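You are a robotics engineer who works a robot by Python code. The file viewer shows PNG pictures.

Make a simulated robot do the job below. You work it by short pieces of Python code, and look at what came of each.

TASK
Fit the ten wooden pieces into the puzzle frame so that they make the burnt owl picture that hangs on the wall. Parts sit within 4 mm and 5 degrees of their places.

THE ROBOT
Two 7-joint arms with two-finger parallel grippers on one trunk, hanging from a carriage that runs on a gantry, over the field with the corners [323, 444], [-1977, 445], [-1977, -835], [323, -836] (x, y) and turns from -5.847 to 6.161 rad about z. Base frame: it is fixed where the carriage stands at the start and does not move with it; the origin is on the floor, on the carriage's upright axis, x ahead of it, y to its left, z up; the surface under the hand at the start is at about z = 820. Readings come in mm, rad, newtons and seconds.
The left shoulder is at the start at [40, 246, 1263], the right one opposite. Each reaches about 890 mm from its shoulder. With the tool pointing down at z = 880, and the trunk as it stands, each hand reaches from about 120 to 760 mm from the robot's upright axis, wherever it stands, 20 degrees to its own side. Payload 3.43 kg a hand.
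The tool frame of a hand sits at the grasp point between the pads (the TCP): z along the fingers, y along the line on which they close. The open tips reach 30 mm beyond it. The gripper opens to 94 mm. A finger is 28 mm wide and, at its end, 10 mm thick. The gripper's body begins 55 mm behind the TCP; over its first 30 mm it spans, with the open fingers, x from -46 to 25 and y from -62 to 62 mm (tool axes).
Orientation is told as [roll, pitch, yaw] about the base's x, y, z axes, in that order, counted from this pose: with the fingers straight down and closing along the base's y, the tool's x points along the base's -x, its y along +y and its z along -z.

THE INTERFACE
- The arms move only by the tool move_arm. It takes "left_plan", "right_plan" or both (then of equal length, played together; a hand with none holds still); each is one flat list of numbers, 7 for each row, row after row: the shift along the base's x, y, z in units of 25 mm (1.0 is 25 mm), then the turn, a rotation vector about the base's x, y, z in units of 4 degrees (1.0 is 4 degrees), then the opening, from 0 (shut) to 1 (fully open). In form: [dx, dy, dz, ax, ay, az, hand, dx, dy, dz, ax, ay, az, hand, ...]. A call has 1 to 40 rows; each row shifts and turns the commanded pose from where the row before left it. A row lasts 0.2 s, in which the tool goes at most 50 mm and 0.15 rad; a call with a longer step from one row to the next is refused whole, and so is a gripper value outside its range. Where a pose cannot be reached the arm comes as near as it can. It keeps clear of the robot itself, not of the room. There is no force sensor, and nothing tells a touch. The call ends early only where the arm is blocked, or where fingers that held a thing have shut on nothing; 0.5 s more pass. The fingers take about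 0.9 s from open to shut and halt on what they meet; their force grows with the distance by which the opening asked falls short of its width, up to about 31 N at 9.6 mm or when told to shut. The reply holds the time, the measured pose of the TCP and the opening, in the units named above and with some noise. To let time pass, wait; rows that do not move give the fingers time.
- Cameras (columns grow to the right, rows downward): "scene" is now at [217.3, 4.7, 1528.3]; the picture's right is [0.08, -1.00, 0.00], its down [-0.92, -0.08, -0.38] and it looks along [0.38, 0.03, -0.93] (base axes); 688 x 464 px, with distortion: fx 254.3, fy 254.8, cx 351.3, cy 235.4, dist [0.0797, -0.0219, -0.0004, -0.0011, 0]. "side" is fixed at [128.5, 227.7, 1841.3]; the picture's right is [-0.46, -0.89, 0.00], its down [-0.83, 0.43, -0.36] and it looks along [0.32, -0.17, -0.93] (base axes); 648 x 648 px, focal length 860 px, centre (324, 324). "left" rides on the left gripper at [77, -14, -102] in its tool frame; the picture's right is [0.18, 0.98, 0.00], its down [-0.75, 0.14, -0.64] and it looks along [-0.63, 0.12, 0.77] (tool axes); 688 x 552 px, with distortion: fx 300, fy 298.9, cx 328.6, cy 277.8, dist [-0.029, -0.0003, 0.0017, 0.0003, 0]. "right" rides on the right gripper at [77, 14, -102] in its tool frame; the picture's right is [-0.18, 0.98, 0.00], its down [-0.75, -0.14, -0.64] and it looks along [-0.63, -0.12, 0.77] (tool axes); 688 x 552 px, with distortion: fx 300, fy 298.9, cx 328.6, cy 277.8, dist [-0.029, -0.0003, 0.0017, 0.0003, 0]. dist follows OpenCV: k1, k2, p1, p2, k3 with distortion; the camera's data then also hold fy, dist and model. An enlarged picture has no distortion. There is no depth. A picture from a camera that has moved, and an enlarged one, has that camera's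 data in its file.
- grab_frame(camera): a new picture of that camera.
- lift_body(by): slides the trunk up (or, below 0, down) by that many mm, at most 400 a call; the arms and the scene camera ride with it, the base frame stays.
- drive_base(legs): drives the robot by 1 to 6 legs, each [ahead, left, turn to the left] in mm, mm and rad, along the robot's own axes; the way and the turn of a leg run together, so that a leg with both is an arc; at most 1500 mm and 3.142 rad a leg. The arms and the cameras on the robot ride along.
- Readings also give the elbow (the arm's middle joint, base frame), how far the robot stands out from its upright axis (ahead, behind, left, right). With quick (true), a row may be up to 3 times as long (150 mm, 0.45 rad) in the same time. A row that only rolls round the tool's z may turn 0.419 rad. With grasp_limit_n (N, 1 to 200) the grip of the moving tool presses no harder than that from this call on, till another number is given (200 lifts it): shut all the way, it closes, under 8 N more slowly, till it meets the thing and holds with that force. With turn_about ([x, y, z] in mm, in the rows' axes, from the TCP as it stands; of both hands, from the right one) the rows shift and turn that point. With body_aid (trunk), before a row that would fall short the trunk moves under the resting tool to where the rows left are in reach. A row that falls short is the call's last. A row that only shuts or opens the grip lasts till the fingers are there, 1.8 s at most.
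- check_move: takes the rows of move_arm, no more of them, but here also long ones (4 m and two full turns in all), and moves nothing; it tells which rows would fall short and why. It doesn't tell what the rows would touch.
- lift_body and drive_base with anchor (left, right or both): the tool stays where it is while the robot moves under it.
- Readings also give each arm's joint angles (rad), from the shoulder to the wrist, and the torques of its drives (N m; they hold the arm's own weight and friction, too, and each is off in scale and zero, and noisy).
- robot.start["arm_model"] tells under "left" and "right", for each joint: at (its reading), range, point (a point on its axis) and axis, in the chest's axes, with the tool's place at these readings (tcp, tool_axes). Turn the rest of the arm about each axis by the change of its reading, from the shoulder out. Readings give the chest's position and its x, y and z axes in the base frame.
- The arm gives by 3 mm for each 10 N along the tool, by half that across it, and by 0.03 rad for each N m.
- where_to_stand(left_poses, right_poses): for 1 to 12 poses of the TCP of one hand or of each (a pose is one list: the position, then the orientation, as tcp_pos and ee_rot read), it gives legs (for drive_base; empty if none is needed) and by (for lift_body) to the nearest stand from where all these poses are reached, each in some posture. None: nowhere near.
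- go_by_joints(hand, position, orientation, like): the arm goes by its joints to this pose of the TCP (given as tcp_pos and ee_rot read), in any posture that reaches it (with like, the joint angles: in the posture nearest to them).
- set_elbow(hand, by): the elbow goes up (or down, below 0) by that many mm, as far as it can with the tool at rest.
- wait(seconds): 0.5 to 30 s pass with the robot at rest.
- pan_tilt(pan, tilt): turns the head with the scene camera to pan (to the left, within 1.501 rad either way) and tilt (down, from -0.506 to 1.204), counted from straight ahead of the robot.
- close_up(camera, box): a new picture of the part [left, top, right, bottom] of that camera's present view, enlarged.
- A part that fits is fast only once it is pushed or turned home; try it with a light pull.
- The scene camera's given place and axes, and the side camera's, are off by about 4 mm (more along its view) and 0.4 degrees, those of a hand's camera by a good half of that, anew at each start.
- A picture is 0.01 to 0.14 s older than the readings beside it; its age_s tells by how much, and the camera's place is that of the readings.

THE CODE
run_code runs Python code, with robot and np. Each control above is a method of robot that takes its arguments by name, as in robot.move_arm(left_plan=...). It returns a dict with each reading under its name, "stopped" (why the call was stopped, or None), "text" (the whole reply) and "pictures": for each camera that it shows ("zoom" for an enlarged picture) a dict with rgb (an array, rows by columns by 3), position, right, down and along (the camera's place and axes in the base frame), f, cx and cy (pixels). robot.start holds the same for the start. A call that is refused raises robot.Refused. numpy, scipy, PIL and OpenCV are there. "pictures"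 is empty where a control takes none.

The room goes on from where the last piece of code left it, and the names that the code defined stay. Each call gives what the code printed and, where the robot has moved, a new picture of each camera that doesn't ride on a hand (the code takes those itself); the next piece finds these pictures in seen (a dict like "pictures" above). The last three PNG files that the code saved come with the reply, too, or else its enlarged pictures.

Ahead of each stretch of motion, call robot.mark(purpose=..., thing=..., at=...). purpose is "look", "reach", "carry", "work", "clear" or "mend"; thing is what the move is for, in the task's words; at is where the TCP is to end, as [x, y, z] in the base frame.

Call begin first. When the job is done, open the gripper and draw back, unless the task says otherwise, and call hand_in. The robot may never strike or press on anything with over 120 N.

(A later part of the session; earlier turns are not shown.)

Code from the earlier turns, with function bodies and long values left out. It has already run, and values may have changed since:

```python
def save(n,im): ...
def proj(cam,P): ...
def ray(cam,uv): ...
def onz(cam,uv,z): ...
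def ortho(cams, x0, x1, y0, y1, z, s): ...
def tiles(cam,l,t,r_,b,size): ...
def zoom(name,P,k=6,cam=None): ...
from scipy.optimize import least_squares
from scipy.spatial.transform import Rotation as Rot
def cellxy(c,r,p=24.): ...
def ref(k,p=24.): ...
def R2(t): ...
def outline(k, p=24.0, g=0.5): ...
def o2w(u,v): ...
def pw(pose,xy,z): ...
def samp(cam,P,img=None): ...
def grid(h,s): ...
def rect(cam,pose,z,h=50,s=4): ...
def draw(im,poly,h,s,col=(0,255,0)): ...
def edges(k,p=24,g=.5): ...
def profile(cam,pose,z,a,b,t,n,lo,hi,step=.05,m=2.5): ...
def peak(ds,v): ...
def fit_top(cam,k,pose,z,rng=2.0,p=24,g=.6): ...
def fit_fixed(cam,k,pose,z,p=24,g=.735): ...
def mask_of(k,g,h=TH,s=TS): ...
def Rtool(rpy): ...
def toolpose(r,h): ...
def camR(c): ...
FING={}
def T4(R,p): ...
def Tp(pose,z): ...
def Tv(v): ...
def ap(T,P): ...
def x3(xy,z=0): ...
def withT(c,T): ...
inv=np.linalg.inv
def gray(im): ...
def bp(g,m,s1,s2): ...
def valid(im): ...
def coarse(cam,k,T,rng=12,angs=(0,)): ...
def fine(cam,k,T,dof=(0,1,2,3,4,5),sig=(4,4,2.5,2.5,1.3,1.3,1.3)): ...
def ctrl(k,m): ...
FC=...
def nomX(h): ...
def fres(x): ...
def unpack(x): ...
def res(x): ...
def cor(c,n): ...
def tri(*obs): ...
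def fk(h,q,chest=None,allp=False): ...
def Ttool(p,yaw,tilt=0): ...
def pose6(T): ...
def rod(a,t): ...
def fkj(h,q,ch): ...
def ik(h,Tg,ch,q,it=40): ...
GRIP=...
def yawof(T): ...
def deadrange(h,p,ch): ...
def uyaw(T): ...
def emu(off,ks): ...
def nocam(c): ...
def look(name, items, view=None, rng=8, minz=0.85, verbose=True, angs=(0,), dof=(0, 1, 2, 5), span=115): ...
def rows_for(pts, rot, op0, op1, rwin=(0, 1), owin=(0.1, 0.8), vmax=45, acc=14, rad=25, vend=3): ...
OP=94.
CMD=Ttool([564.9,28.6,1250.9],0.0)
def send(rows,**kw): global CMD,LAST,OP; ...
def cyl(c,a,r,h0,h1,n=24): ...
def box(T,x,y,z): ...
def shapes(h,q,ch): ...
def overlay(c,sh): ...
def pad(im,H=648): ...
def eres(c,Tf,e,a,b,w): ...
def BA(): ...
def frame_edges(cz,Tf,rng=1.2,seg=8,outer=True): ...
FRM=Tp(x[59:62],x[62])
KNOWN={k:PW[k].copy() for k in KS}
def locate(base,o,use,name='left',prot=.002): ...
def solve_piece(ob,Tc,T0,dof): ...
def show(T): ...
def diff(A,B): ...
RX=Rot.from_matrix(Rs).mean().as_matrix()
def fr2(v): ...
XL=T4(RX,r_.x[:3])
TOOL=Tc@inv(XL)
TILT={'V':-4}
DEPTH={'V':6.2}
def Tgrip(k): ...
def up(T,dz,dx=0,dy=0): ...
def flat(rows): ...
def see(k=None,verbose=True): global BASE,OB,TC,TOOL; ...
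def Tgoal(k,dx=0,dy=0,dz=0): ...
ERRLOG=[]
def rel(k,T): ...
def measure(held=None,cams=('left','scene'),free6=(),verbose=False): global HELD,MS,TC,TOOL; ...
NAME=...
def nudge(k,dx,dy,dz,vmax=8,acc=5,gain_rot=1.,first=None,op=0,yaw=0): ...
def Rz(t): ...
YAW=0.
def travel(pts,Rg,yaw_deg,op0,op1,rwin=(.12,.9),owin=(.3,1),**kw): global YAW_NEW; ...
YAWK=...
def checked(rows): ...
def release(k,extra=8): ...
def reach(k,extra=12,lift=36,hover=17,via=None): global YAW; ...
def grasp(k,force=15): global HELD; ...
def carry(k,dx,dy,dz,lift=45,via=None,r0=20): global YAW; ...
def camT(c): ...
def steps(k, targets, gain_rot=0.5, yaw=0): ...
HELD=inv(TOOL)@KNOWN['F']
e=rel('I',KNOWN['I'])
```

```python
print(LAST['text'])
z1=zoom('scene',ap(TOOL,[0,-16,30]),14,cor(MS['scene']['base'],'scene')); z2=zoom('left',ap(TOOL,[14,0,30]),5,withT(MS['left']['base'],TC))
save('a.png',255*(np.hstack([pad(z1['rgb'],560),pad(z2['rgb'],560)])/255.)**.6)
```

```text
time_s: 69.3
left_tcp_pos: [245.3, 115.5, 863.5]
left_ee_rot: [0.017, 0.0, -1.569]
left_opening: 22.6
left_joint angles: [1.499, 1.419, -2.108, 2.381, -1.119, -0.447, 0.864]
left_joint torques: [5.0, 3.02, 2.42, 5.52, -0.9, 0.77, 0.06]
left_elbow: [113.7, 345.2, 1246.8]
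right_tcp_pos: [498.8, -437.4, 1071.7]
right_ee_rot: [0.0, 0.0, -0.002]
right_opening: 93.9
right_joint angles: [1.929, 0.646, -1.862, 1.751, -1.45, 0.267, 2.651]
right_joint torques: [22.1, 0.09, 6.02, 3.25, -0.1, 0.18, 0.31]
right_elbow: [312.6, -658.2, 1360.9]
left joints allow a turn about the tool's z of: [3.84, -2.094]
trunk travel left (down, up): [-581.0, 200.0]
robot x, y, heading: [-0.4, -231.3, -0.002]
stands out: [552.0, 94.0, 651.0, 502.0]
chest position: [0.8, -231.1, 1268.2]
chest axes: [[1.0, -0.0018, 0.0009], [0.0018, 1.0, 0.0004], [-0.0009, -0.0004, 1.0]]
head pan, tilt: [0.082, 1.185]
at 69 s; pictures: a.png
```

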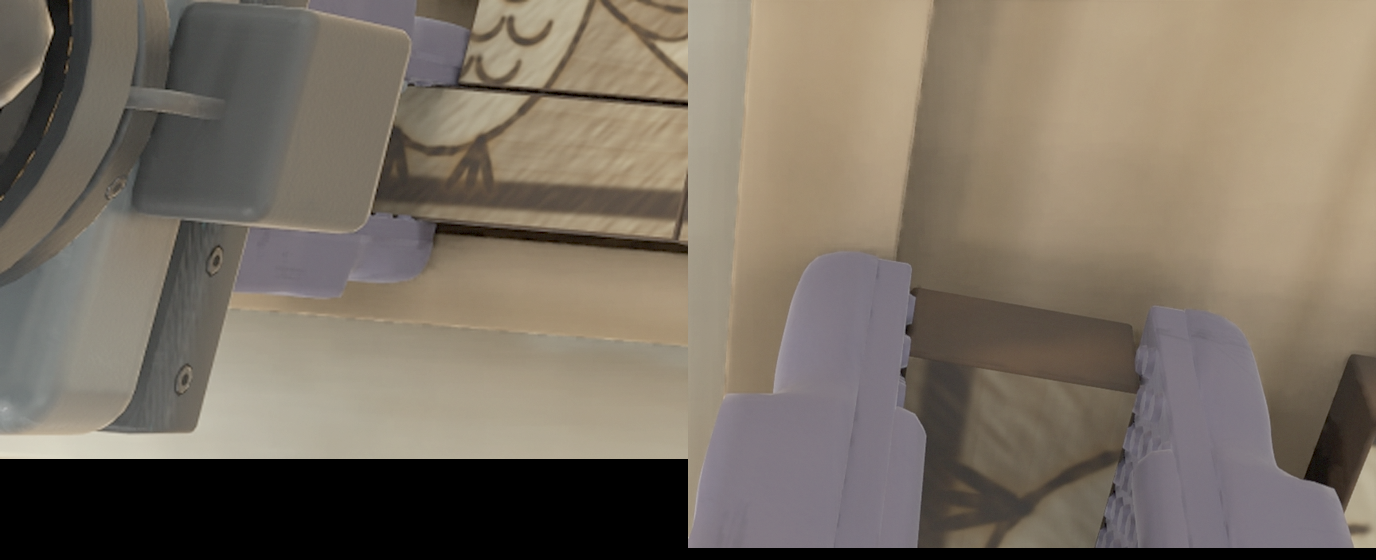

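```python
def fr3(v):
    X=T4(RX,v[:3])
    a=[(proj(withT(FING['left',sy],X),np.array([[v[3],sy*(46.95+v[4]),30],[-v[3],sy*(46.95+v[4]),30]]))-FC['left',sy]).ravel() for sy in(-1,1)]
    a.append((proj(withT(z2,X),np.array([[v[3],sy*(11.35+v[4]),30] for sy in(-1,1)]))-[[223.5,263],[463.5,305.5]]).ravel())
    return np.concatenate(a)
r_=least_squares(fr3,[77,-14,-102,13.6,1]); print(r_.x,r_.fun.round(1))
XL_old=XL; XL=T4(RX,r_.x[:3]); HELD=XL@inv(XL_old)@HELD; TOOL=TC@inv(XL)
print('tip over rim',ap(TOOL,[[sx*14,-16,30] for sx in(-1,1)])[:,2]-FRM[2,3])
for c_,t_,q_ in ERRLOG:
    t2=t_@XL_old@inv(XL); print(c_[:3,3].round(),np.degrees(yawof(c_)).round(),diff(t2,c_)[0].round(2),diff(t2,c_)[1].round(4))
```

```text
[  78.22708155  -14.27309174 -104.00704364   13.66021067    0.72832184] [-0.2 -0.5 -0.  -1.3 -0.3 -0.1 -0.5  1.3  0.2  1.   0.5 -0.5]
tip over rim [1.11352404 1.10526441]
[283.  17. 882.] -0.0 [ 0.36 -0.52 -2.69] [ 0.0024 -0.0012 -0.0039]
[285.  18. 866.] 0.0 [ 1.19 -0.93 -2.9 ] [ 0.0057 -0.0027 -0.0004]
[285.  16. 865.] -0.0 [ 1.   -0.52 -2.53] [ 0.0006 -0.0037  0.0019]
[318.  56. 881.] -90.0 [-0.28  0.25 -2.48] [-0.003  -0.0017 -0.0006]
[318.  54. 870.] -90.0 [ 0.47  0.99 -1.79] [-0.0025 -0.0017 -0.0024]
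[317.  52. 864.] -90.0 [ 0.71  0.06 -1.53] [-0.0027 -0.0021 -0.0024]
[318.  51. 862.] -90.0 [ 0.44  0.06 -0.74] [-0.0032 -0.0037 -0.0035]
[258.  29. 880.] -180.0 [ 1.05 -0.72 -1.09] [ 0.0015 -0.0008 -0.0043]
[256.  30. 868.] -180.0 [ 0.96 -0.17 -1.61] [ 0.002   0.0003 -0.0064]
[256.  28. 862.] -180.0 [ 1.49  0.06 -1.17] [-0.0063  0.0032 -0.001 ]
[289.  97. 865.] 90.0 [ 1.33  0.78 -2.55] [ 0.0029  0.0033 -0.0056]
[289.  97. 865.] 90.0 [ 1.29  0.17 -2.6 ] [ 0.0029  0.0031 -0.004 ]
[293.  93. 863.] 90.0 [ 0.85  0.24 -2.29] [-0.0011  0.0034 -0.0041]
[317. 118. 881.] -90.0 [ 0.58  1.56 -2.31] [ 0.0045 -0.0004 -0.0036]
[317. 114. 865.] -90.0 [ 0.21  1.21 -2.12] [-0.0036 -0.0002 -0.0051]
[318. 112. 863.] -90.0 [-0.07  1.54 -1.72] [-0.0052 -0.001  -0.0056]
[242. 118. 871.] -90.0 [-1.18  1.94 -2.  ] [ 0.0032 -0.0019 -0.0043]
[247. 115. 869.] -90.0 [-0.35  1.93 -1.61] [ 0.0044 -0.0017 -0.0067]
[246. 112. 862.] -90.0 [ 0.89  1.93 -0.8 ] [ 0.0006 -0.0013 -0.007 ]
[244. 112. 861.] -90.0 [2.58 2.12 0.31] [-0.0024 -0.0047 -0.0069]
[243. 112. 860.] -90.0 [4.32 2.24 1.18] [-0.0023 -0.0085 -0.0064]
at 69 s; pictures: none, as the robot has not moved
```

```python
XL_old2=XL; XL=up(XL,-1.1); HELD=XL@inv(XL_old2)@HELD; TOOL=TC@inv(XL)
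robot.mark(purpose='mend',thing=NAME['I'],at=[244,112,864])
r=send([np.r_[.7/25,0,1.9/25,0,0,0,0],np.r_[.5/25,0,1.7/25,0,0,0,0]]); measure('I',cams=('left','scene'))
```

```text
rows 2 stopped None tcp [243.8, 114.5, 864.2] [0.015, 0.003, -1.568] open 22.9 cmd [243.703 111.803 863.947   0.008   0.002  -1.563] q [1.499, 1.419, -2.107, 2.386, -1.127, -0.449, 0.874] chest [0.3, -231.2, 1268.0]
left  F20:0.03 L5:0.03 I7:0.00 edges17:0.04 edges53:0.03
scene  D8:0.05 F20:0.02 L16:0.02 U20:0.01 V12:0.00 O16:0.02 T16:0.01 M4:0.05 edges59:0.06 edges63:0.04
tool-cmd [ 1.13  2.03 -2.61] [ 0.0014 -0.0063 -0.0049]
  V off goal [ 0.3  -0.15 -0.   -0.   -0.   -0.15]
  U off goal [ 0.69 -0.6   0.    0.   -0.    0.03]
  O off goal [ 0.52 -0.74  0.    0.   -0.    0.11]
  L off goal [ 1.19 -1.1   0.    0.   -0.    0.05]
  F off goal [ 0.67 -0.89 -0.01  0.   -0.    0.02]
  I off goal [-0.82 -1.05  1.89  0.   -0.3   0.03]
  slip [ 0.03  0.05 -0.02] [-0.   -0.   -0.09]
  lowest tip over rim 0.9
at 70 s; pictures: scene, side, a.png
```

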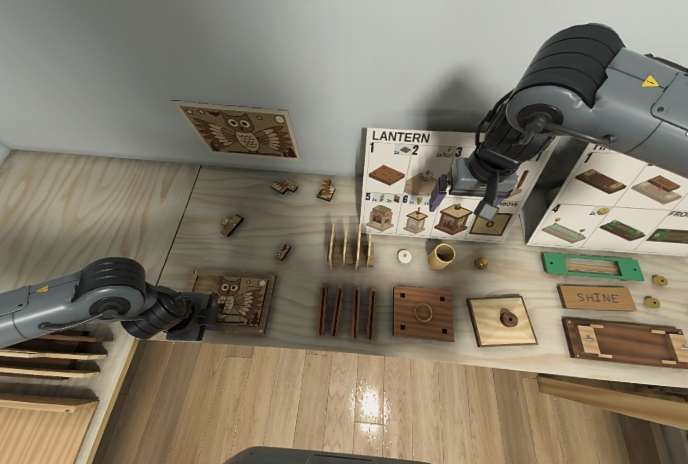

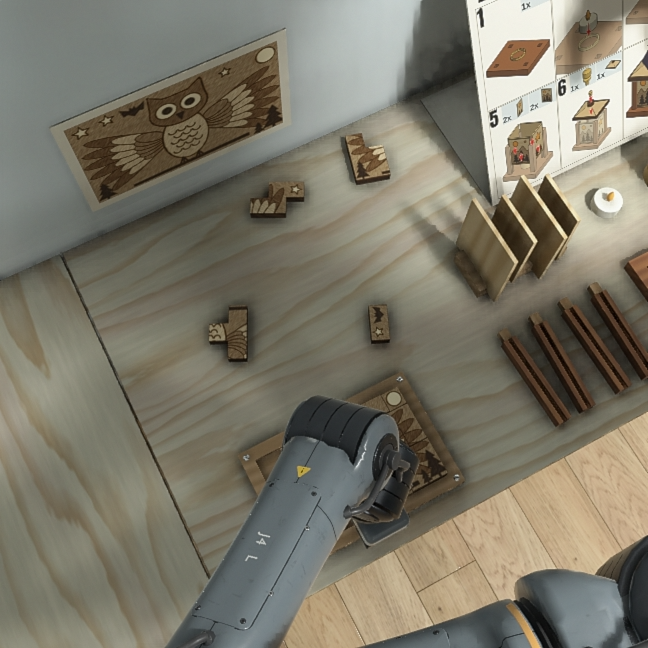

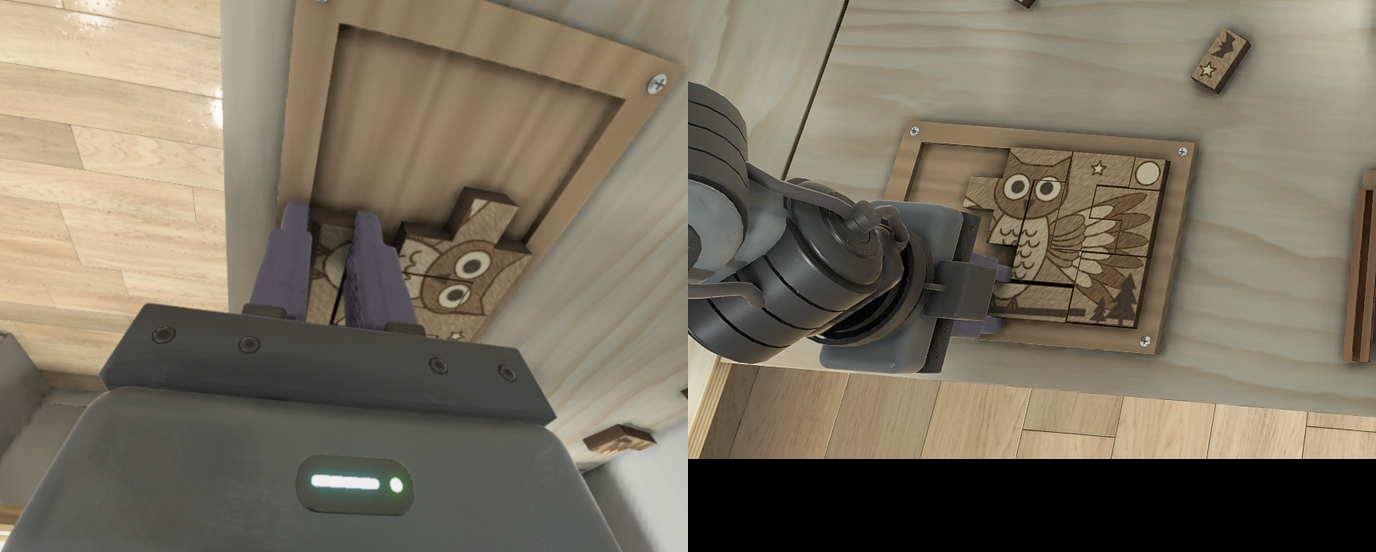

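```python
GRIP['D']=(.83,0,'x',23.2)
release('I',6); r=reach('D',hover=20); see('D')
measure(None,cams=('scene',))
```

```text
rows 1 stopped None tcp [242.0, 113.8, 864.3] [0.008, 0.006, -1.567] open 31.4 cmd [243.703 111.803 863.947   0.008   0.002  -1.563] q [1.501, 1.412, -2.105, 2.384, -1.134, -0.443, 0.883] chest [-0.2, -230.9, 1268.0]
rows 12 stopped None tcp [423.3, -11.2, 874.6] [0.008, 0.0, -0.42] open 35.3 cmd [424.264 -11.597 874.521   0.      0.     -0.417] q [1.511, 0.759, -1.908, 1.902, -1.229, -0.168, 2.276] chest [0.2, -231.4, 1266.9]
left D cc 0.95 0.997 [439.58 -17.34 831.71] 65.97 8
left T cc 0.9 0.997 [513.6  150.81 832.12] 153.74 16
left M cc 0.37 1.0 [342.68  17.25 838.98] -0.08 2
locate d [-0.7722 -0.8009  0.1123 -0.0001  0.0006 -0.0009] rms mm 0.005
tool-cmd [ 0.68 -0.4  -4.01] [ 0.0065 -0.0071 -0.0042]
D [438.66 -17.82 831.52] deg [ 0.    0.   66.03] moved [-0.3  0.3  0. ]
scene  F20:0.01 L16:0.01 U20:0.01 V12:0.01 O16:0.01 I12:0.02 M4:0.06 edges82:0.05 edges86:0.05
  V off goal [ 0.35 -0.16 -0.   -0.    0.   -0.16]
  U off goal [ 0.59 -0.62  0.    0.   -0.    0.04]
  O off goal [ 0.57 -0.63 -0.   -0.    0.    0.01]
  L off goal [ 0.33 -1.05 -0.    0.    0.    0.12]
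  F off goal [-0.28  1.94  0.    0.    0.    0.32]
  I off goal [-0.47 -0.65 -0.   -0.   -0.   -0.01]
at 74 s; pictures: scene, side, a.png
```

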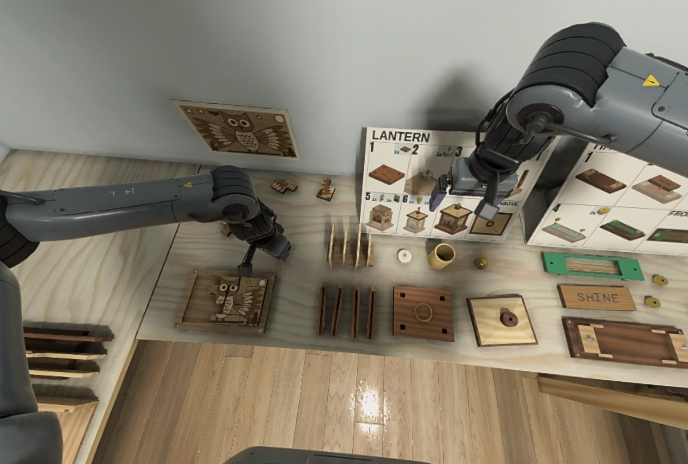

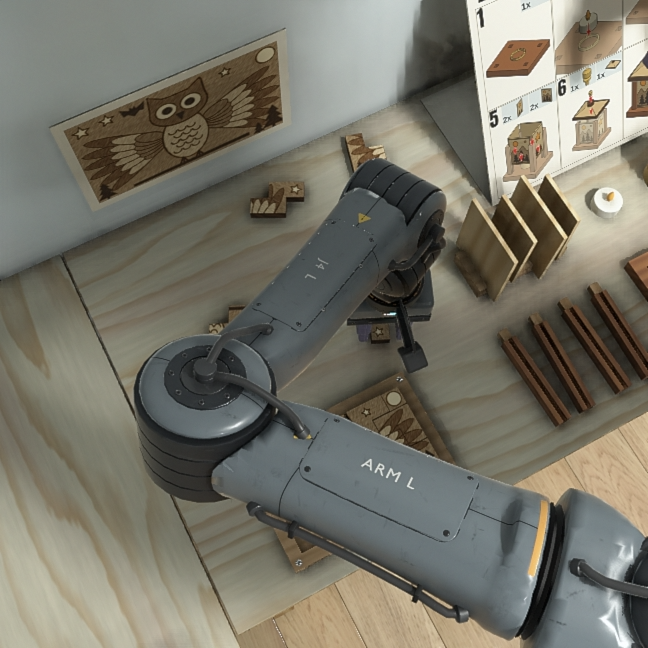

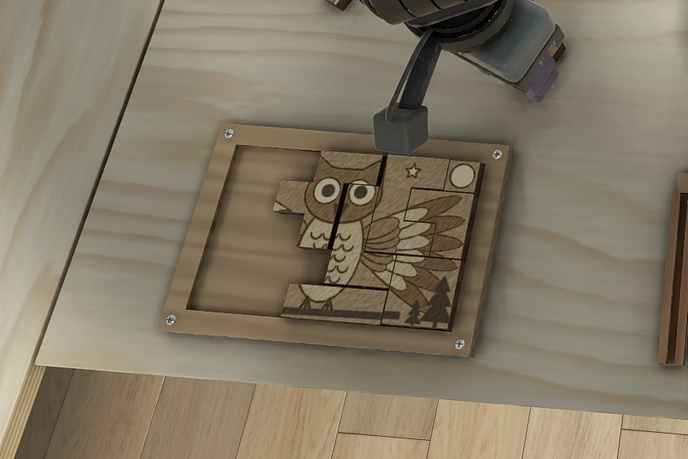

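```python
grasp('D')
assert abs(LAST['left_opening']-23)<2.5
OFF=np.array([.3,1.3,-3.2])
r=carry('D',1.6,6,8); measure('D',cams=('left','scene'))
```

```text
descend [ -0.98   0.7  -15.99] [-0.37  0.41  0.19]
rows 4 stopped None tcp [423.1, -8.8, 857.6] [-0.005, 0.002, -0.42] open 22.5 cmd [423.282 -10.893 858.534  -0.005   0.002  -0.416] q [1.48, 0.759, -1.915, 1.876, -1.199, -0.176, 2.244] chest [0.3, -231.4, 1267.0]
locate d [-1.6015  0.7835  0.169  -0.0002 -0.0001  0.    ] rms mm 0.004
tool-cmd [ 0.51  0.5  -2.89] [ 0.0009 -0.002  -0.0062]
D [439.06 -17.33 831.52] deg [ 0.    0.   65.83] moved [0.4  0.49 0.  ]
grip err [0.08 0.69 1.12] [0.05 0.21 0.01]
rows 12 stopped None tcp [343.1, 171.8, 874.6] [-0.005, 0.002, -1.575] open 22.5 cmd [343.379 169.711 874.802  -0.004   0.001  -1.571] q [1.583, 1.346, -2.023, 2.059, -1.18, -0.199, 0.672] chest [-0.5, -230.6, 1267.1]
left  T16:0.02 D5:0.02 edges34:0.03 edges4:0.00
scene  F20:0.01 L16:0.01 U20:0.01 V12:0.01 O16:0.01 I12:0.01 T16:0.02 M4:0.05 D7:0.02 edges72:0.08 edges73:0.05
tool-cmd [ 0.57  1.11 -2.52] [-0.0012  0.0015 -0.005 ]
  V off goal [ 0.31 -0.12 -0.   -0.    0.   -0.16]
  U off goal [ 0.7  -0.61  0.    0.   -0.    0.04]
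  O off goal [ 0.51 -0.64 -0.   -0.   -0.    0.01]
  L off goal [ 0.31 -1.04  0.    0.   -0.    0.12]
  F off goal [-0.3   1.98  0.    0.   -0.    0.33]
  I off goal [-0.51 -0.65 -0.   -0.   -0.   -0.03]
  D off goal [ 1.81  5.64  8.56 -0.1   0.08 -0.29]
  slip [-0.14  0.06  0.14] [-0.01 -0.04  0.  ]
  lowest tip over rim 12.04
at 79 s; pictures: scene, side, a.png
```

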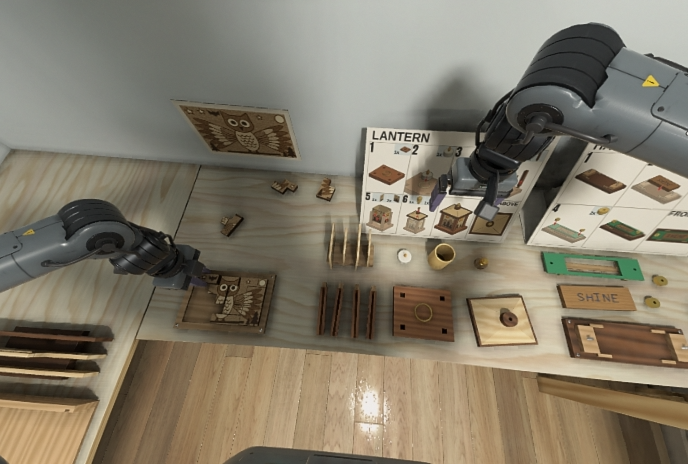

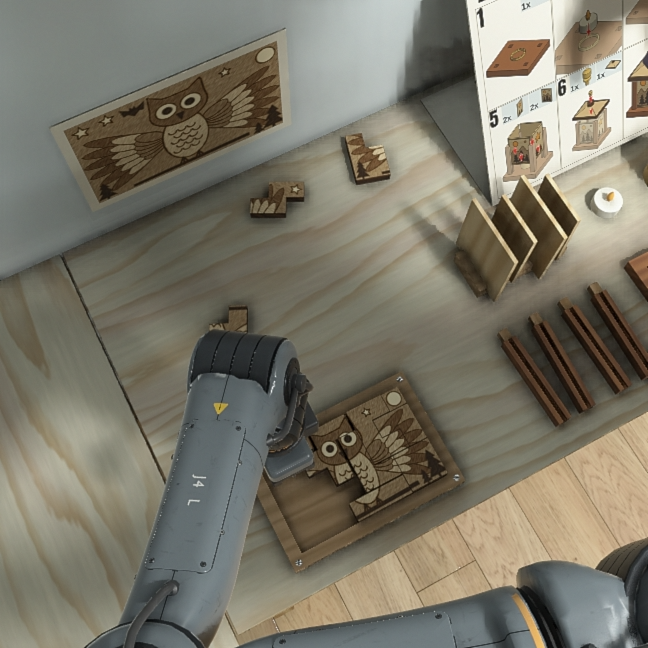

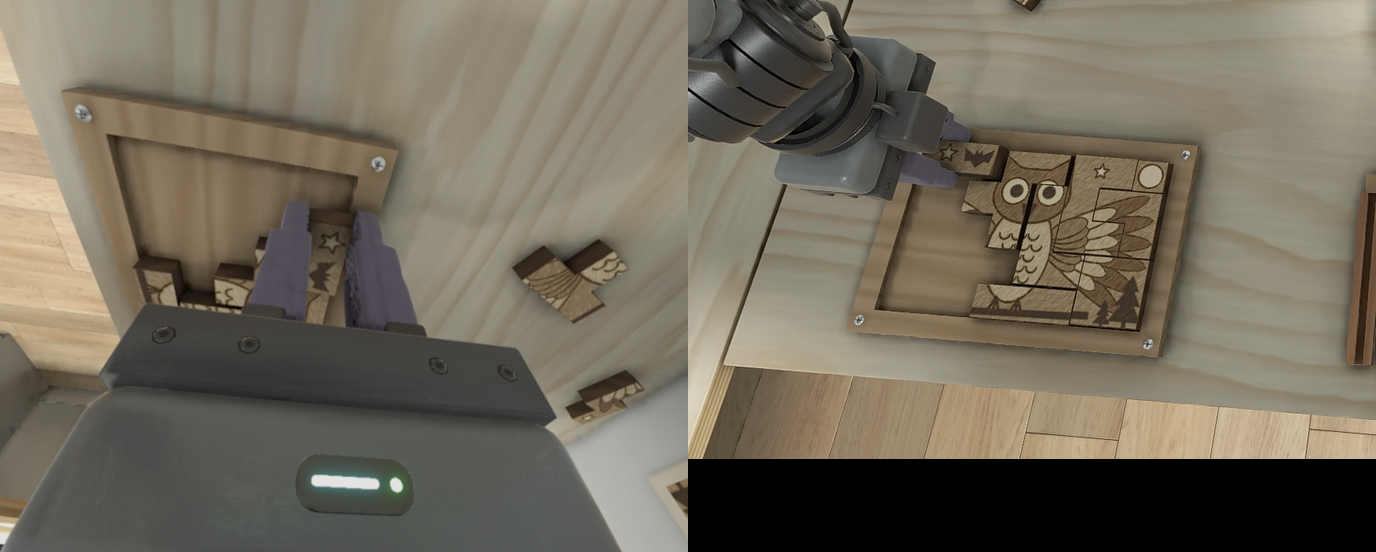

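```python
r=send(steps('D',[(.9,5.1,7.5),(.15,4.6,6.4)],gain_rot=.5)); measure('D',cams=('left','scene'))
e=rel('D',KNOWN['D'])
if -1.2<e[0]<.35:
    r=send(steps('D',[(e[0]*.7-.1,e[1]-.5,4.5),(e[0]*.5-.1,3,2.5),(e[0]*.3,1.5,1.5),(e[0]*.3,0,1.2)],gain_rot=0)); measure('D',cams=('left','scene'))
```

```text
rows 2 stopped None tcp [341.6, 170.7, 874.0] [-0.005, 0.002, -1.575] open 22.5 cmd [341.657 168.652 872.657  -0.003   0.002  -1.568] q [1.578, 1.346, -2.025, 2.063, -1.175, -0.204, 0.675] chest [-0.5, -230.6, 1267.1]
left  T16:0.03 D5:0.02 edges36:0.04 edges5:0.01
scene  F20:0.01 L16:0.01 U20:0.01 V12:0.01 O16:0.01 I12:0.02 T16:0.02 M4:0.05 D7:0.02 edges72:0.09 edges73:0.06
tool-cmd [ 0.74  0.71 -2.32] [-0.001   0.0016 -0.0069]
  V off goal [ 0.29 -0.12 -0.   -0.    0.   -0.16]
  U off goal [ 0.68 -0.6   0.    0.   -0.    0.04]
  O off goal [ 0.49 -0.64 -0.   -0.   -0.    0.01]
  L off goal [ 0.3  -1.04  0.    0.   -0.    0.13]
  F off goal [-0.32  1.98  0.    0.   -0.    0.33]
  I off goal [-0.52 -0.66 -0.   -0.   -0.   -0.03]
  D off goal [ 0.27  4.2   6.59 -0.07  0.06 -0.26]
  slip [-0.   -0.01  0.01] [ 0.01 -0.03  0.01]
  lowest tip over rim 10.09
rows 4 stopped None tcp [341.2, 164.9, 867.7] [-0.004, 0.002, -1.575] open 22.5 cmd [341.466 164.449 867.27   -0.003   0.002  -1.568] q [1.593, 1.326, -2.068, 2.063, -1.148, -0.211, 0.688] chest [-0.6, -230.6, 1267.6]
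left  T16:0.04 D5:0.01 edges33:0.05 edges5:0.03
scene  F20:0.01 L16:0.01 U20:0.01 V12:0.01 O16:0.01 I12:0.01 T16:0.02 M4:0.05 D7:0.01 edges68:0.08 edges68:0.07
tool-cmd [ 0.23  0.56 -2.57] [-0.0014  0.0009 -0.0064]
  V off goal [ 0.3  -0.13 -0.   -0.    0.   -0.16]
  U off goal [ 0.69 -0.6   0.    0.   -0.    0.03]
  O off goal [ 0.5  -0.64 -0.   -0.   -0.    0.  ]
  L off goal [ 0.07 -1.11  0.    0.   -0.    0.06]
  F off goal [-0.31  0.46 -0.    0.   -0.   -0.25]
  I off goal [-0.51 -0.66 -0.   -0.   -0.   -0.03]
  D off goal [-0.42 -0.13  1.   -0.06 -0.02 -0.25]
  slip [ 0.03 -0.02 -0.04] [-0.04  0.03  0.02]
  lowest tip over rim 4.48
at 81 s; pictures: scene, side, a.png
```

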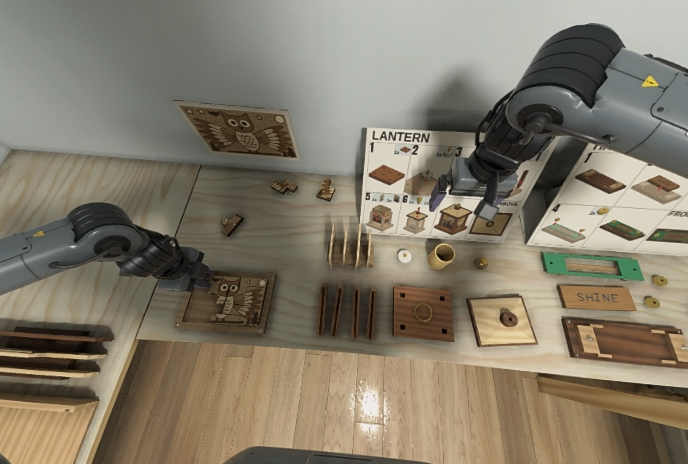

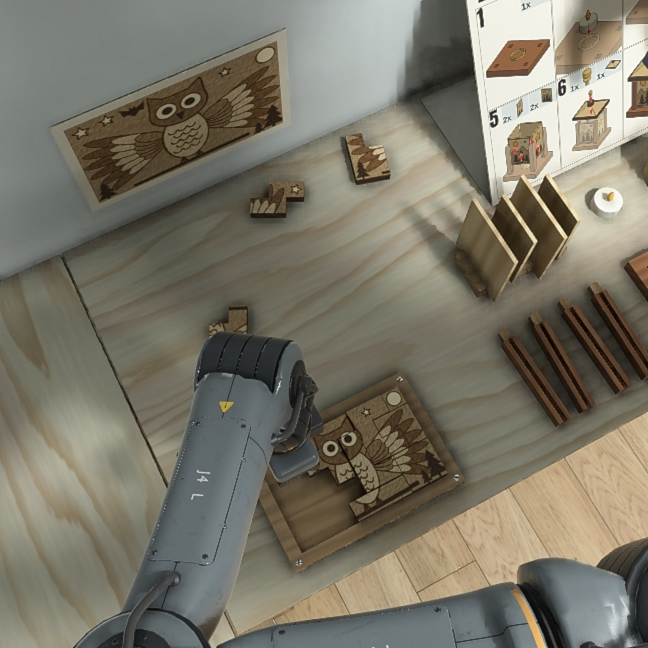

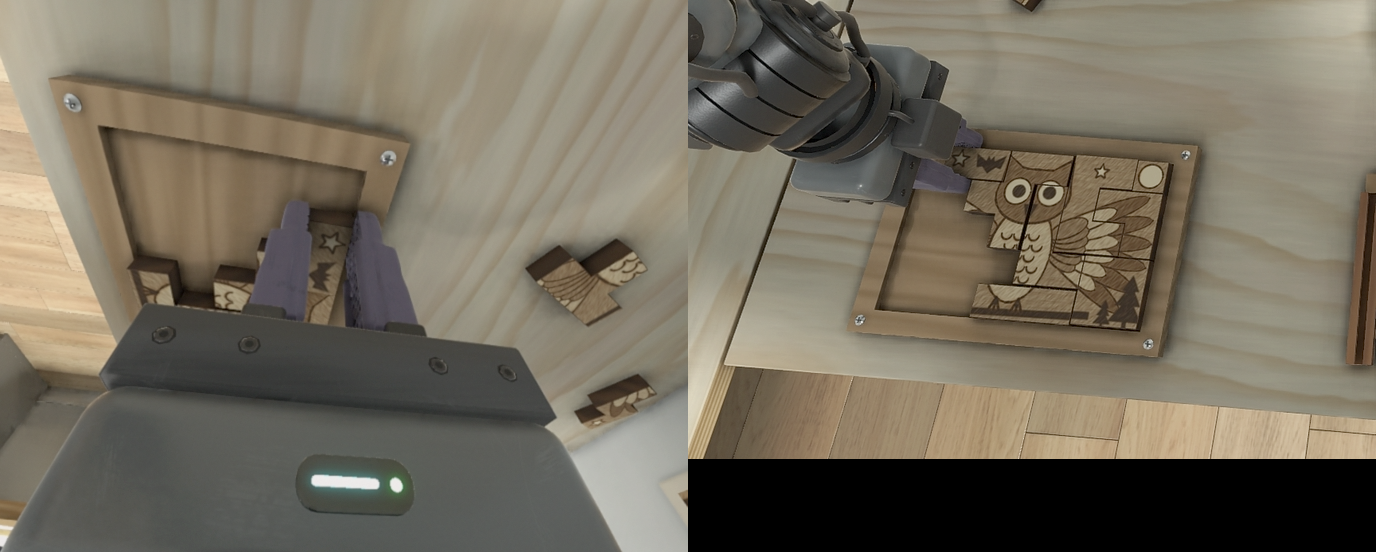

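```python
r=send(steps('D',[(.1,-1.0,.7),(.6,-1.9,.35)],gain_rot=.3)); measure('D',cams=('left','scene'))
```

```text
rows 2 stopped None tcp [342.1, 164.6, 867.3] [-0.004, 0.003, -1.572] open 22.5 cmd [342.469 162.673 866.628  -0.003   0.002  -1.567] q [1.592, 1.319, -2.066, 2.059, -1.147, -0.211, 0.693] chest [-0.6, -230.6, 1267.6]
left  T16:0.02 D5:0.01 edges35:0.04 edges5:0.02
scene  F20:0.01 L16:0.01 U20:0.01 V12:0.01 O16:0.01 I12:0.01 T16:0.01 M4:0.05 D7:0.01 edges69:0.09 edges70:0.06
tool-cmd [ 0.2   0.93 -2.6 ] [-0.0007  0.0018 -0.0071]
  V off goal [ 0.33 -0.14 -0.   -0.    0.   -0.16]
  U off goal [ 0.72 -0.61  0.    0.   -0.    0.03]
  O off goal [ 0.53 -0.65 -0.   -0.   -0.    0.01]
  L off goal [ 0.09 -1.12  0.    0.   -0.    0.05]
  F off goal [-0.13 -0.96 -0.    0.   -0.   -0.43]
  I off goal [-0.49 -0.67 -0.   -0.   -0.   -0.03]
  D off goal [ 0.53 -1.53  0.28 -0.03  0.05 -0.22]
  slip [-0.02 -0.01  0.03] [ 0.02 -0.03  0.01]
  lowest tip over rim 3.78
at 81 s; pictures: scene, side, a.png
```

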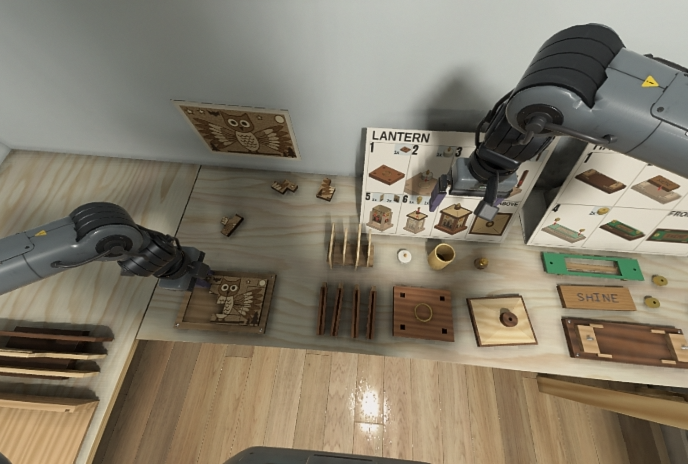

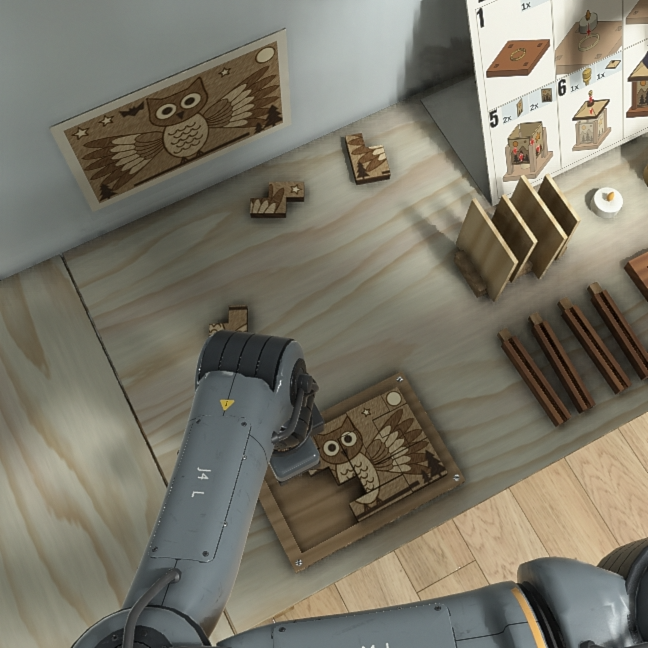

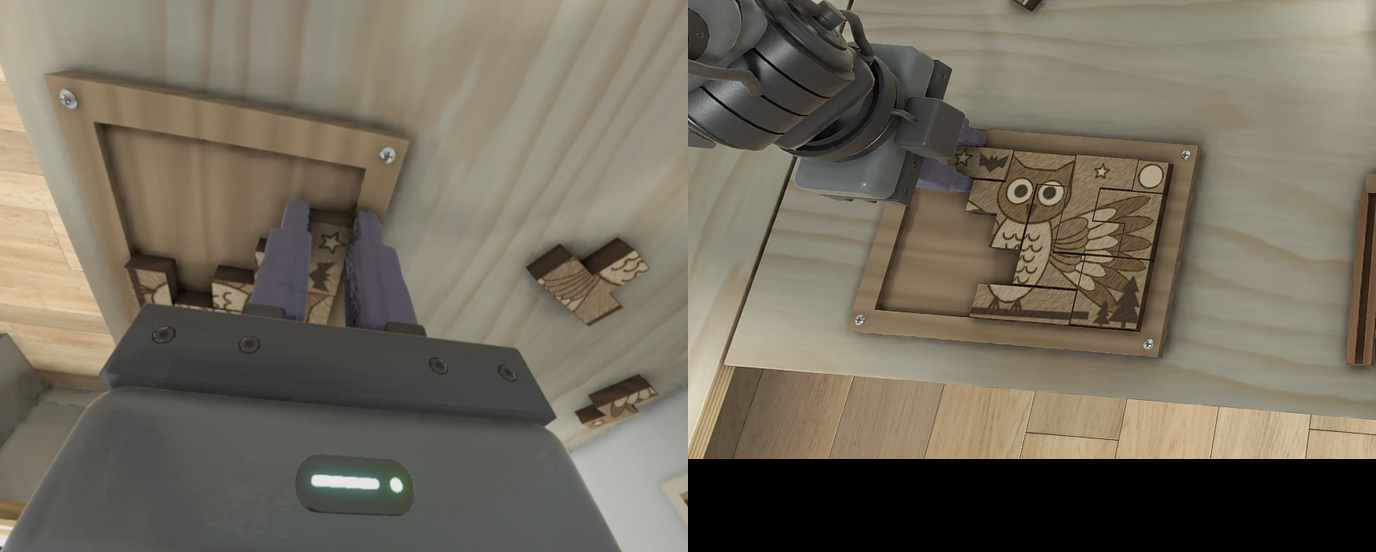

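```python
def reach(k,extra=12,lift=48,hover=20,rend=4,hdx=0,dry=False,op0=None):
    global YAW
    Tg=KNOWN[k]@Tgrip(k); d=Tg[:3,3]+[hdx,0,hover]-CMD[:3,3]
    pts=[[0,0,lift],[d[0],d[1],d[2]+18],d]
    L=np.linalg.norm(np.diff(np.array([[0,0,0]]+[list(p) for p in pts]),axis=0),axis=1).sum()
    rows=travel(pts,Tg[:3,:3],YAWK[k][0],OP if op0 is None else op0,GRIP[k][3]+extra,rwin=(30/L,1-rend/L),owin=(42/L,1),rad=18,acc=11)
    checked(rows)
    if dry: return rows
    robot.mark(purpose='reach',thing=NAME[k],at=[float(v) for v in Tg[:3,3].round()])
    r=send(rows); YAW=YAW_NEW; return r
def sweep(rows):
    T=CMD.copy(); out=[]
    for row in rows:
        T=T4(Rot.from_rotvec(np.radians(np.array(row[3:6])*4)).as_matrix()@T[:3,:3],T[:3,3]+np.array(row[:3])*25)
        P=np.vstack(box(T,(-25,25),(-47,47),(-60,-110))+box(T,(-46,-25),(-20,20),(-75,-110))+box(T,(65,105),(-32,4),(-90,-125)))
        out.append(np.r_[T[:3,3],np.degrees(yawof(T)),P[:,0].max(),P[:,1].min(),row[6]*94])
    return np.array(out).round()
TILT['S']=-4; DEPTH['S']=8
rows=reach('S',extra=11,rend=75,hdx=-4,dry=True); sw=sweep(rows); print(sw[[0,1,2,3,4,-8,-7,-6,-5,-4,-3,-2,-1]],len(rows))
assert sw[:,4].max()<710
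release('D',6); r=reach('S',extra=11,rend=75,hdx=-4); print(r['stands out']); see('S')
measure(None,cams=('scene',))
save('b.png',BASE['rgb'])
```

```text
[[ 342.  163.  875.  -90.  390.  116.    0.]
 [ 342.  163.  893.  -90.  390.  116.    0.]
 [ 343.  162.  902.  -95.  392.  115.    0.]
 [ 348.  161.  911. -102.  399.  112.   34.]
 [ 358.  157.  913. -110.  411.  107.   34.]
 [ 563.   80.  898.   91.  611.  -33.   34.]
 [ 574.   76.  897.   83.  623.  -40.   34.]
 [ 584.   72.  897.   75.  635.  -46.   34.]
 [ 594.   68.  896.   67.  646.  -49.   34.]
 [ 616.   60.  894.   63.  667.  -56.   34.]
 [ 643.   50.  892.   63.  694.  -66.   34.]
 [ 655.   45.  882.   63.  706.  -70.   34.]
 [ 655.   45.  873.   63.  706.  -70.   34.]] 32
rows 1 stopped None tcp [342.1, 164.5, 867.3] [-0.005, 0.002, -1.574] open 29.7 cmd [342.469 162.673 866.628  -0.003   0.002  -1.567] q [1.592, 1.319, -2.066, 2.061, -1.147, -0.211, 0.693] chest [-0.5, -230.6, 1267.6]
rows 32 stopped None tcp [653.7, 47.0, 874.0] [0.005, -0.071, 1.095] open 34.7 cmd [654.746  45.146 873.447   0.     -0.07    1.095] q [1.587, 0.232, -2.365, 0.777, -0.988, 0.478, -2.913] chest [0.7, -230.6, 1268.0]
[706.0, 94.0, 384.0, 503.0]
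left S cc 0.9 0.995 [656.54  15.5  833.1 ] -117.3 16
left V cc 0.01 0 [318.35  32.08 839.48] -0.16 0
left T cc 0.86 0.997 [512.28 149.86 833.47] 153.7 16
locate d [-0.508  -0.7062  1.8112 -0.      0.0006 -0.0013] rms mm 0.01
tool-cmd [ 0.33  0.12 -2.89] [0.0025 0.0047 0.0017]
S [657.21  16.   831.52] deg [   0.      0.   -117.22] moved [0.02 0.09 0.  ]
scene  D8:0.01 F20:0.01 L16:0.01 U20:0.01 V12:0.01 O16:0.01 I12:0.01 T16:0.02 M4:0.04 edges76:0.07 edges81:0.05
  V off goal [ 0.3  -0.14 -0.   -0.    0.   -0.16]
  U off goal [ 0.7  -0.61  0.    0.   -0.    0.02]
  O off goal [ 0.5  -0.66 -0.   -0.   -0.    0.01]
  L off goal [ 0.06 -1.13  0.    0.   -0.    0.06]
  F off goal [-0.17 -1.    0.    0.   -0.   -0.38]
  I off goal [-0.52 -0.68 -0.   -0.   -0.   -0.03]
  D off goal [ 0.46 -1.49 -0.   -0.   -0.   -0.19]
at 89 s; pictures: scene, side, a.png, b.png
```

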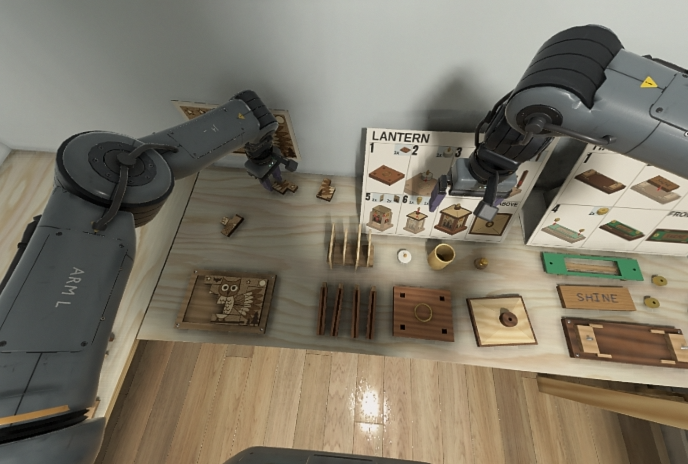

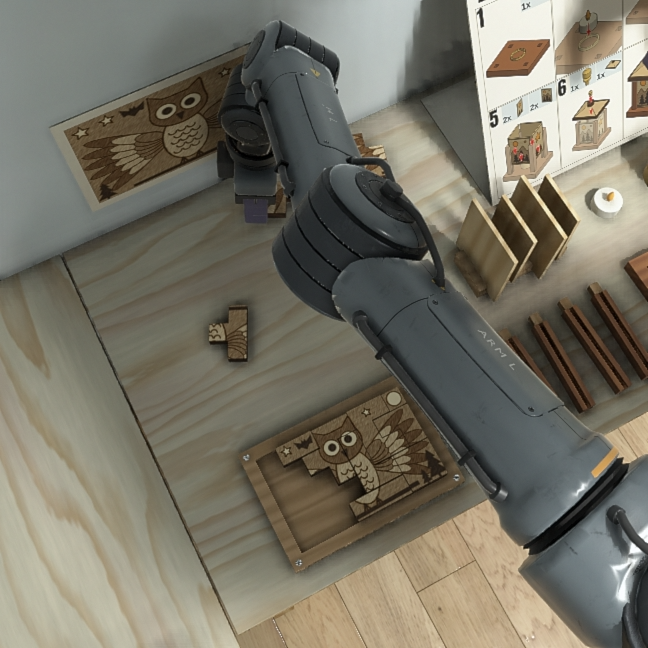

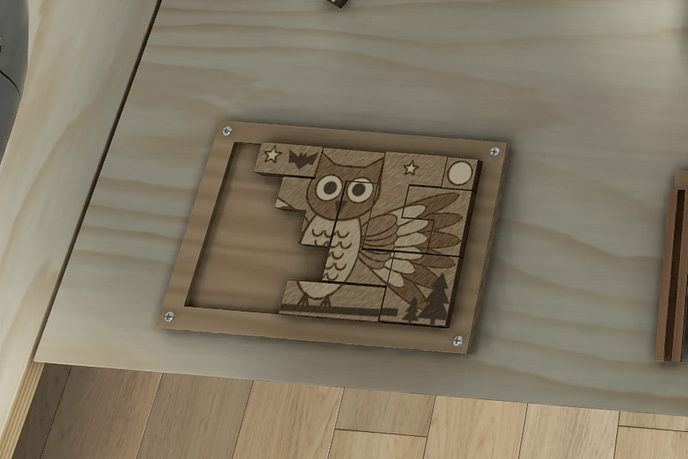

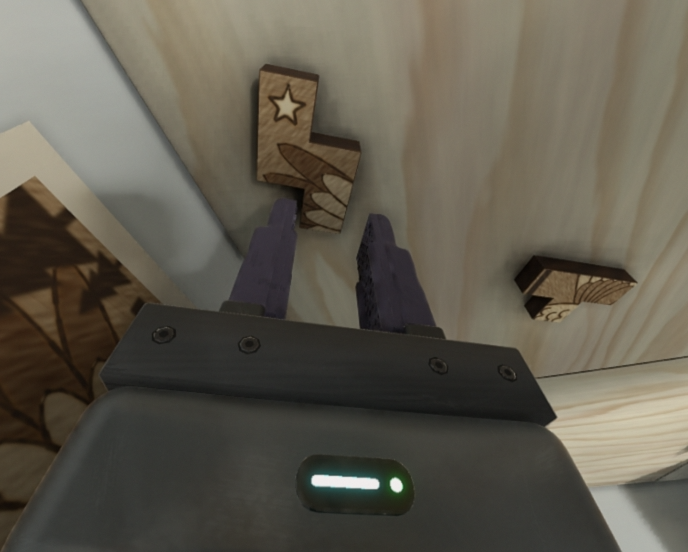

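```python
grasp('S'); print(LAST['stands out'])
assert abs(LAST['left_opening']-23)<2.5
OFF=np.array([.8,0,-2.6])
r=carry('S',-3.5,1.5,8,r0=85); measure('S',cams=('left','scene'))
```

```text
descend [  3.68  -0.03 -17.11] [-0.14 -0.27 -0.08]
rows 4 stopped None tcp [657.1, 46.5, 856.0] [-0.005, -0.075, 1.088] open 23.0 cmd [658.423  45.117 856.339  -0.003  -0.07    1.095] q [1.543, 0.209, -2.382, 0.723, -0.953, 0.485, -2.92] chest [0.7, -230.7, 1268.0]
locate d [ 0.0521 -0.5077  0.1938  0.0001 -0.0002  0.0002] rms mm 0.002
tool-cmd [-0.5   0.06 -3.66] [ 0.0039 -0.0016 -0.0058]
S [656.62  16.19 831.52] deg [   0.      0.   -117.06] moved [-0.59  0.19  0.  ]
grip err [ 0.3  -0.02 -0.77] [ 0.16  0.24 -0.56]
[708.0, 94.0, 376.0, 503.0]
rows 20 stopped None tcp [284.5, 162.2, 871.0] [0.002, -0.076, 3.128] open 22.7 cmd [287.294 161.718 871.238  -0.003  -0.074   3.132] q [1.669, 1.401, -2.168, 2.183, -1.201, -0.215, -0.848] chest [-0.1, -231.1, 1266.8]
left  D8:0.03 F20:0.06 L16:0.01 U20:0.03 V12:0.03 O16:0.05 I8:0.03 M4:0.03 S16:0.00 edges27:0.05 edges37:0.07
scene  D8:0.04 F20:0.09 L16:0.02 U20:0.05 V12:0.03 O16:0.05 I12:0.02 T16:0.02 M4:0.07 edges62:0.08 edges64:0.07
tool-cmd [ 0.22 -0.82 -3.46] [-0.0045  0.0034 -0.0023]
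  V off goal [ 0.31 -0.13  0.01  0.   -0.   -0.18]
  U off goal [ 0.59 -0.57  0.    0.   -0.01  0.02]
  O off goal [ 0.41 -0.57 -0.    0.   -0.    0.01]
  L off goal [ 0.03 -1.06 -0.01  0.   -0.    0.05]
  F off goal [-0.3  -0.93 -0.    0.    0.   -0.38]
  I off goal [-0.56 -0.65  0.01 -0.   -0.   -0.01]
  D off goal [ 0.44 -1.49  0.01 -0.   -0.   -0.16]
  S off goal [-4.03  0.49  7.02 -0.26  0.19 -0.19]
  slip [ 0.09  0.04 -0.03] [ 0.   -0.    0.06]
  lowest tip over rim 6.6
at 95 s; pictures: scene, side, a.png
```

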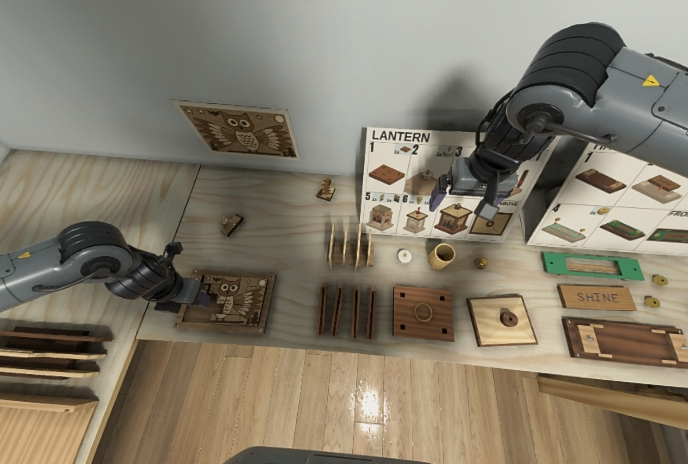

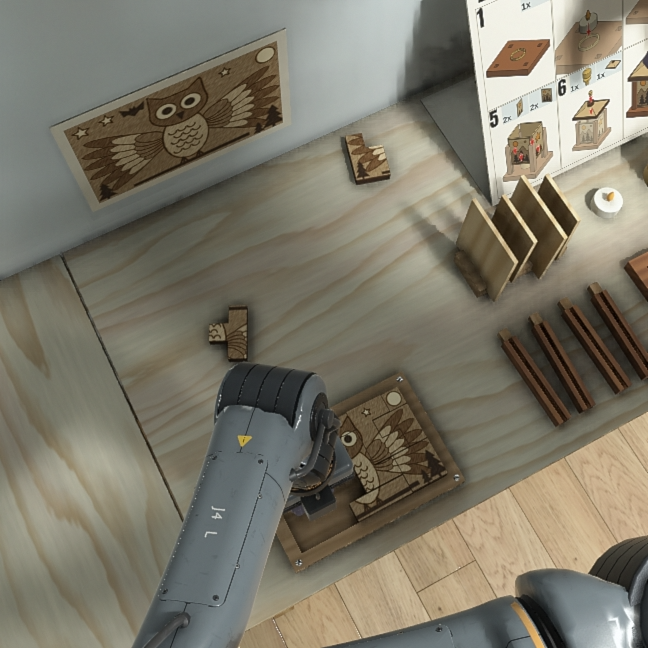

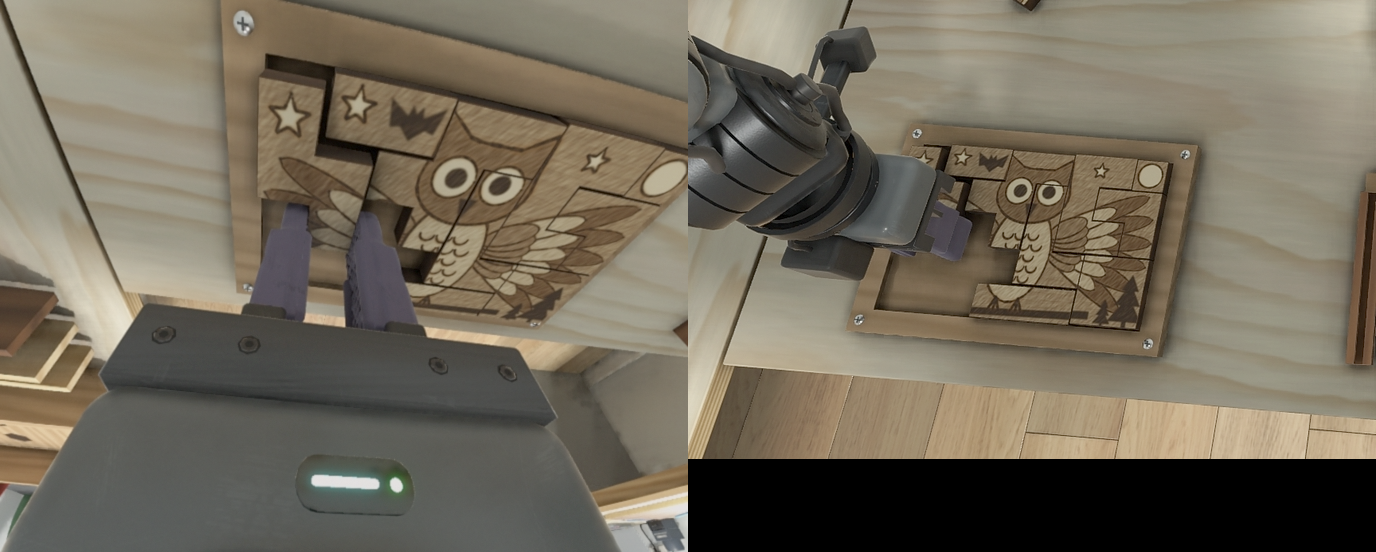

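```python
r=send(steps('S',[(-3.6,-.6,6.2),(-3,-.7,4),(-2,-.5,2),(-1.2,-.2,1.3)],gain_rot=.4)); measure('S',cams=('left',))
e=rel('S',KNOWN['S'])
if e[2]<2.5:
    r=send(steps('S',[((e[0]+.5)/2,(e[1]+.6)/2,.8),(.5,.6,.4)],gain_rot=.4)); measure('S',cams=('left','scene'))
```

```text
rows 4 stopped None tcp [289.8, 161.1, 865.3] [0.002, -0.076, 3.128] open 22.7 cmd [290.115 160.955 865.461  -0.005  -0.073   3.133] q [1.653, 1.384, -2.169, 2.166, -1.18, -0.216, -0.852] chest [0.0, -231.1, 1266.8]
left  D8:0.01 F20:0.01 L16:0.00 U20:0.01 V12:0.01 O16:0.00 I8:0.01 M4:0.04 S16:0.00 edges32:0.06 edges38:0.05
tool-cmd [ 0.67 -0.93 -3.4 ] [-0.0072  0.0048 -0.0043]
  V off goal [ 0.3  -0.16 -0.    0.   -0.   -0.18]
  U off goal [ 0.59 -0.53  0.01 -0.    0.    0.01]
  O off goal [ 0.32 -0.56 -0.    0.    0.    0.01]
  L off goal [ 0.03 -1.02 -0.    0.   -0.    0.07]
  F off goal [-0.36 -0.88  0.01 -0.    0.   -0.36]
  I off goal [-0.56 -0.67 -0.    0.   -0.   -0.05]
  D off goal [ 0.44 -1.5  -0.    0.   -0.   -0.15]
  S off goal [-0.75 -0.43  1.29 -0.31  0.2  -0.23]
  slip [ 0.    0.01 -0.  ] [ 0. -0.  0.]
  lowest tip over rim 0.87
rows 2 stopped None tcp [291.4, 161.4, 864.7] [-0.005, -0.071, 3.13] open 22.7 cmd [291.354 161.894 864.504  -0.007  -0.071   3.135] q [1.649, 1.379, -2.169, 2.166, -1.178, -0.227, -0.846] chest [0.0, -231.0, 1266.8]
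left  D8:0.04 F20:0.05 L16:0.01 U20:0.02 V12:0.04 O16:0.03 I7:0.04 M4:0.03 S16:0.00 edges30:0.09 edges37:0.09
scene  D8:0.04 F20:0.05 L16:0.02 U20:0.02 V12:0.08 O16:0.03 I12:0.03 T16:0.02 M4:0.06 edges67:0.07 edges61:0.07
tool-cmd [ 0.5  -1.88 -3.35] [-0.002   0.0009 -0.0053]
  V off goal [ 0.33 -0.13  0.02  0.   -0.   -0.16]
  U off goal [ 0.62 -0.58  0.01 -0.   -0.    0.03]
  O off goal [ 0.4  -0.6  -0.    0.   -0.    0.02]
  L off goal [ 0.01 -1.09 -0.01  0.   -0.    0.06]
  F off goal [-0.29 -0.96  0.01  0.    0.   -0.38]
  I off goal [-0.57 -0.67  0.01 -0.   -0.   -0.02]
  D off goal [ 0.44 -1.51  0.   -0.   -0.   -0.16]
  S off goal [ 0.43 -0.28  0.61  0.11 -0.11 -0.21]
  slip [ 0.  0. -0.] [ 0.   -0.    0.01]
  lowest tip over rim -0.02
at 97 s; pictures: scene, side, a.png
```

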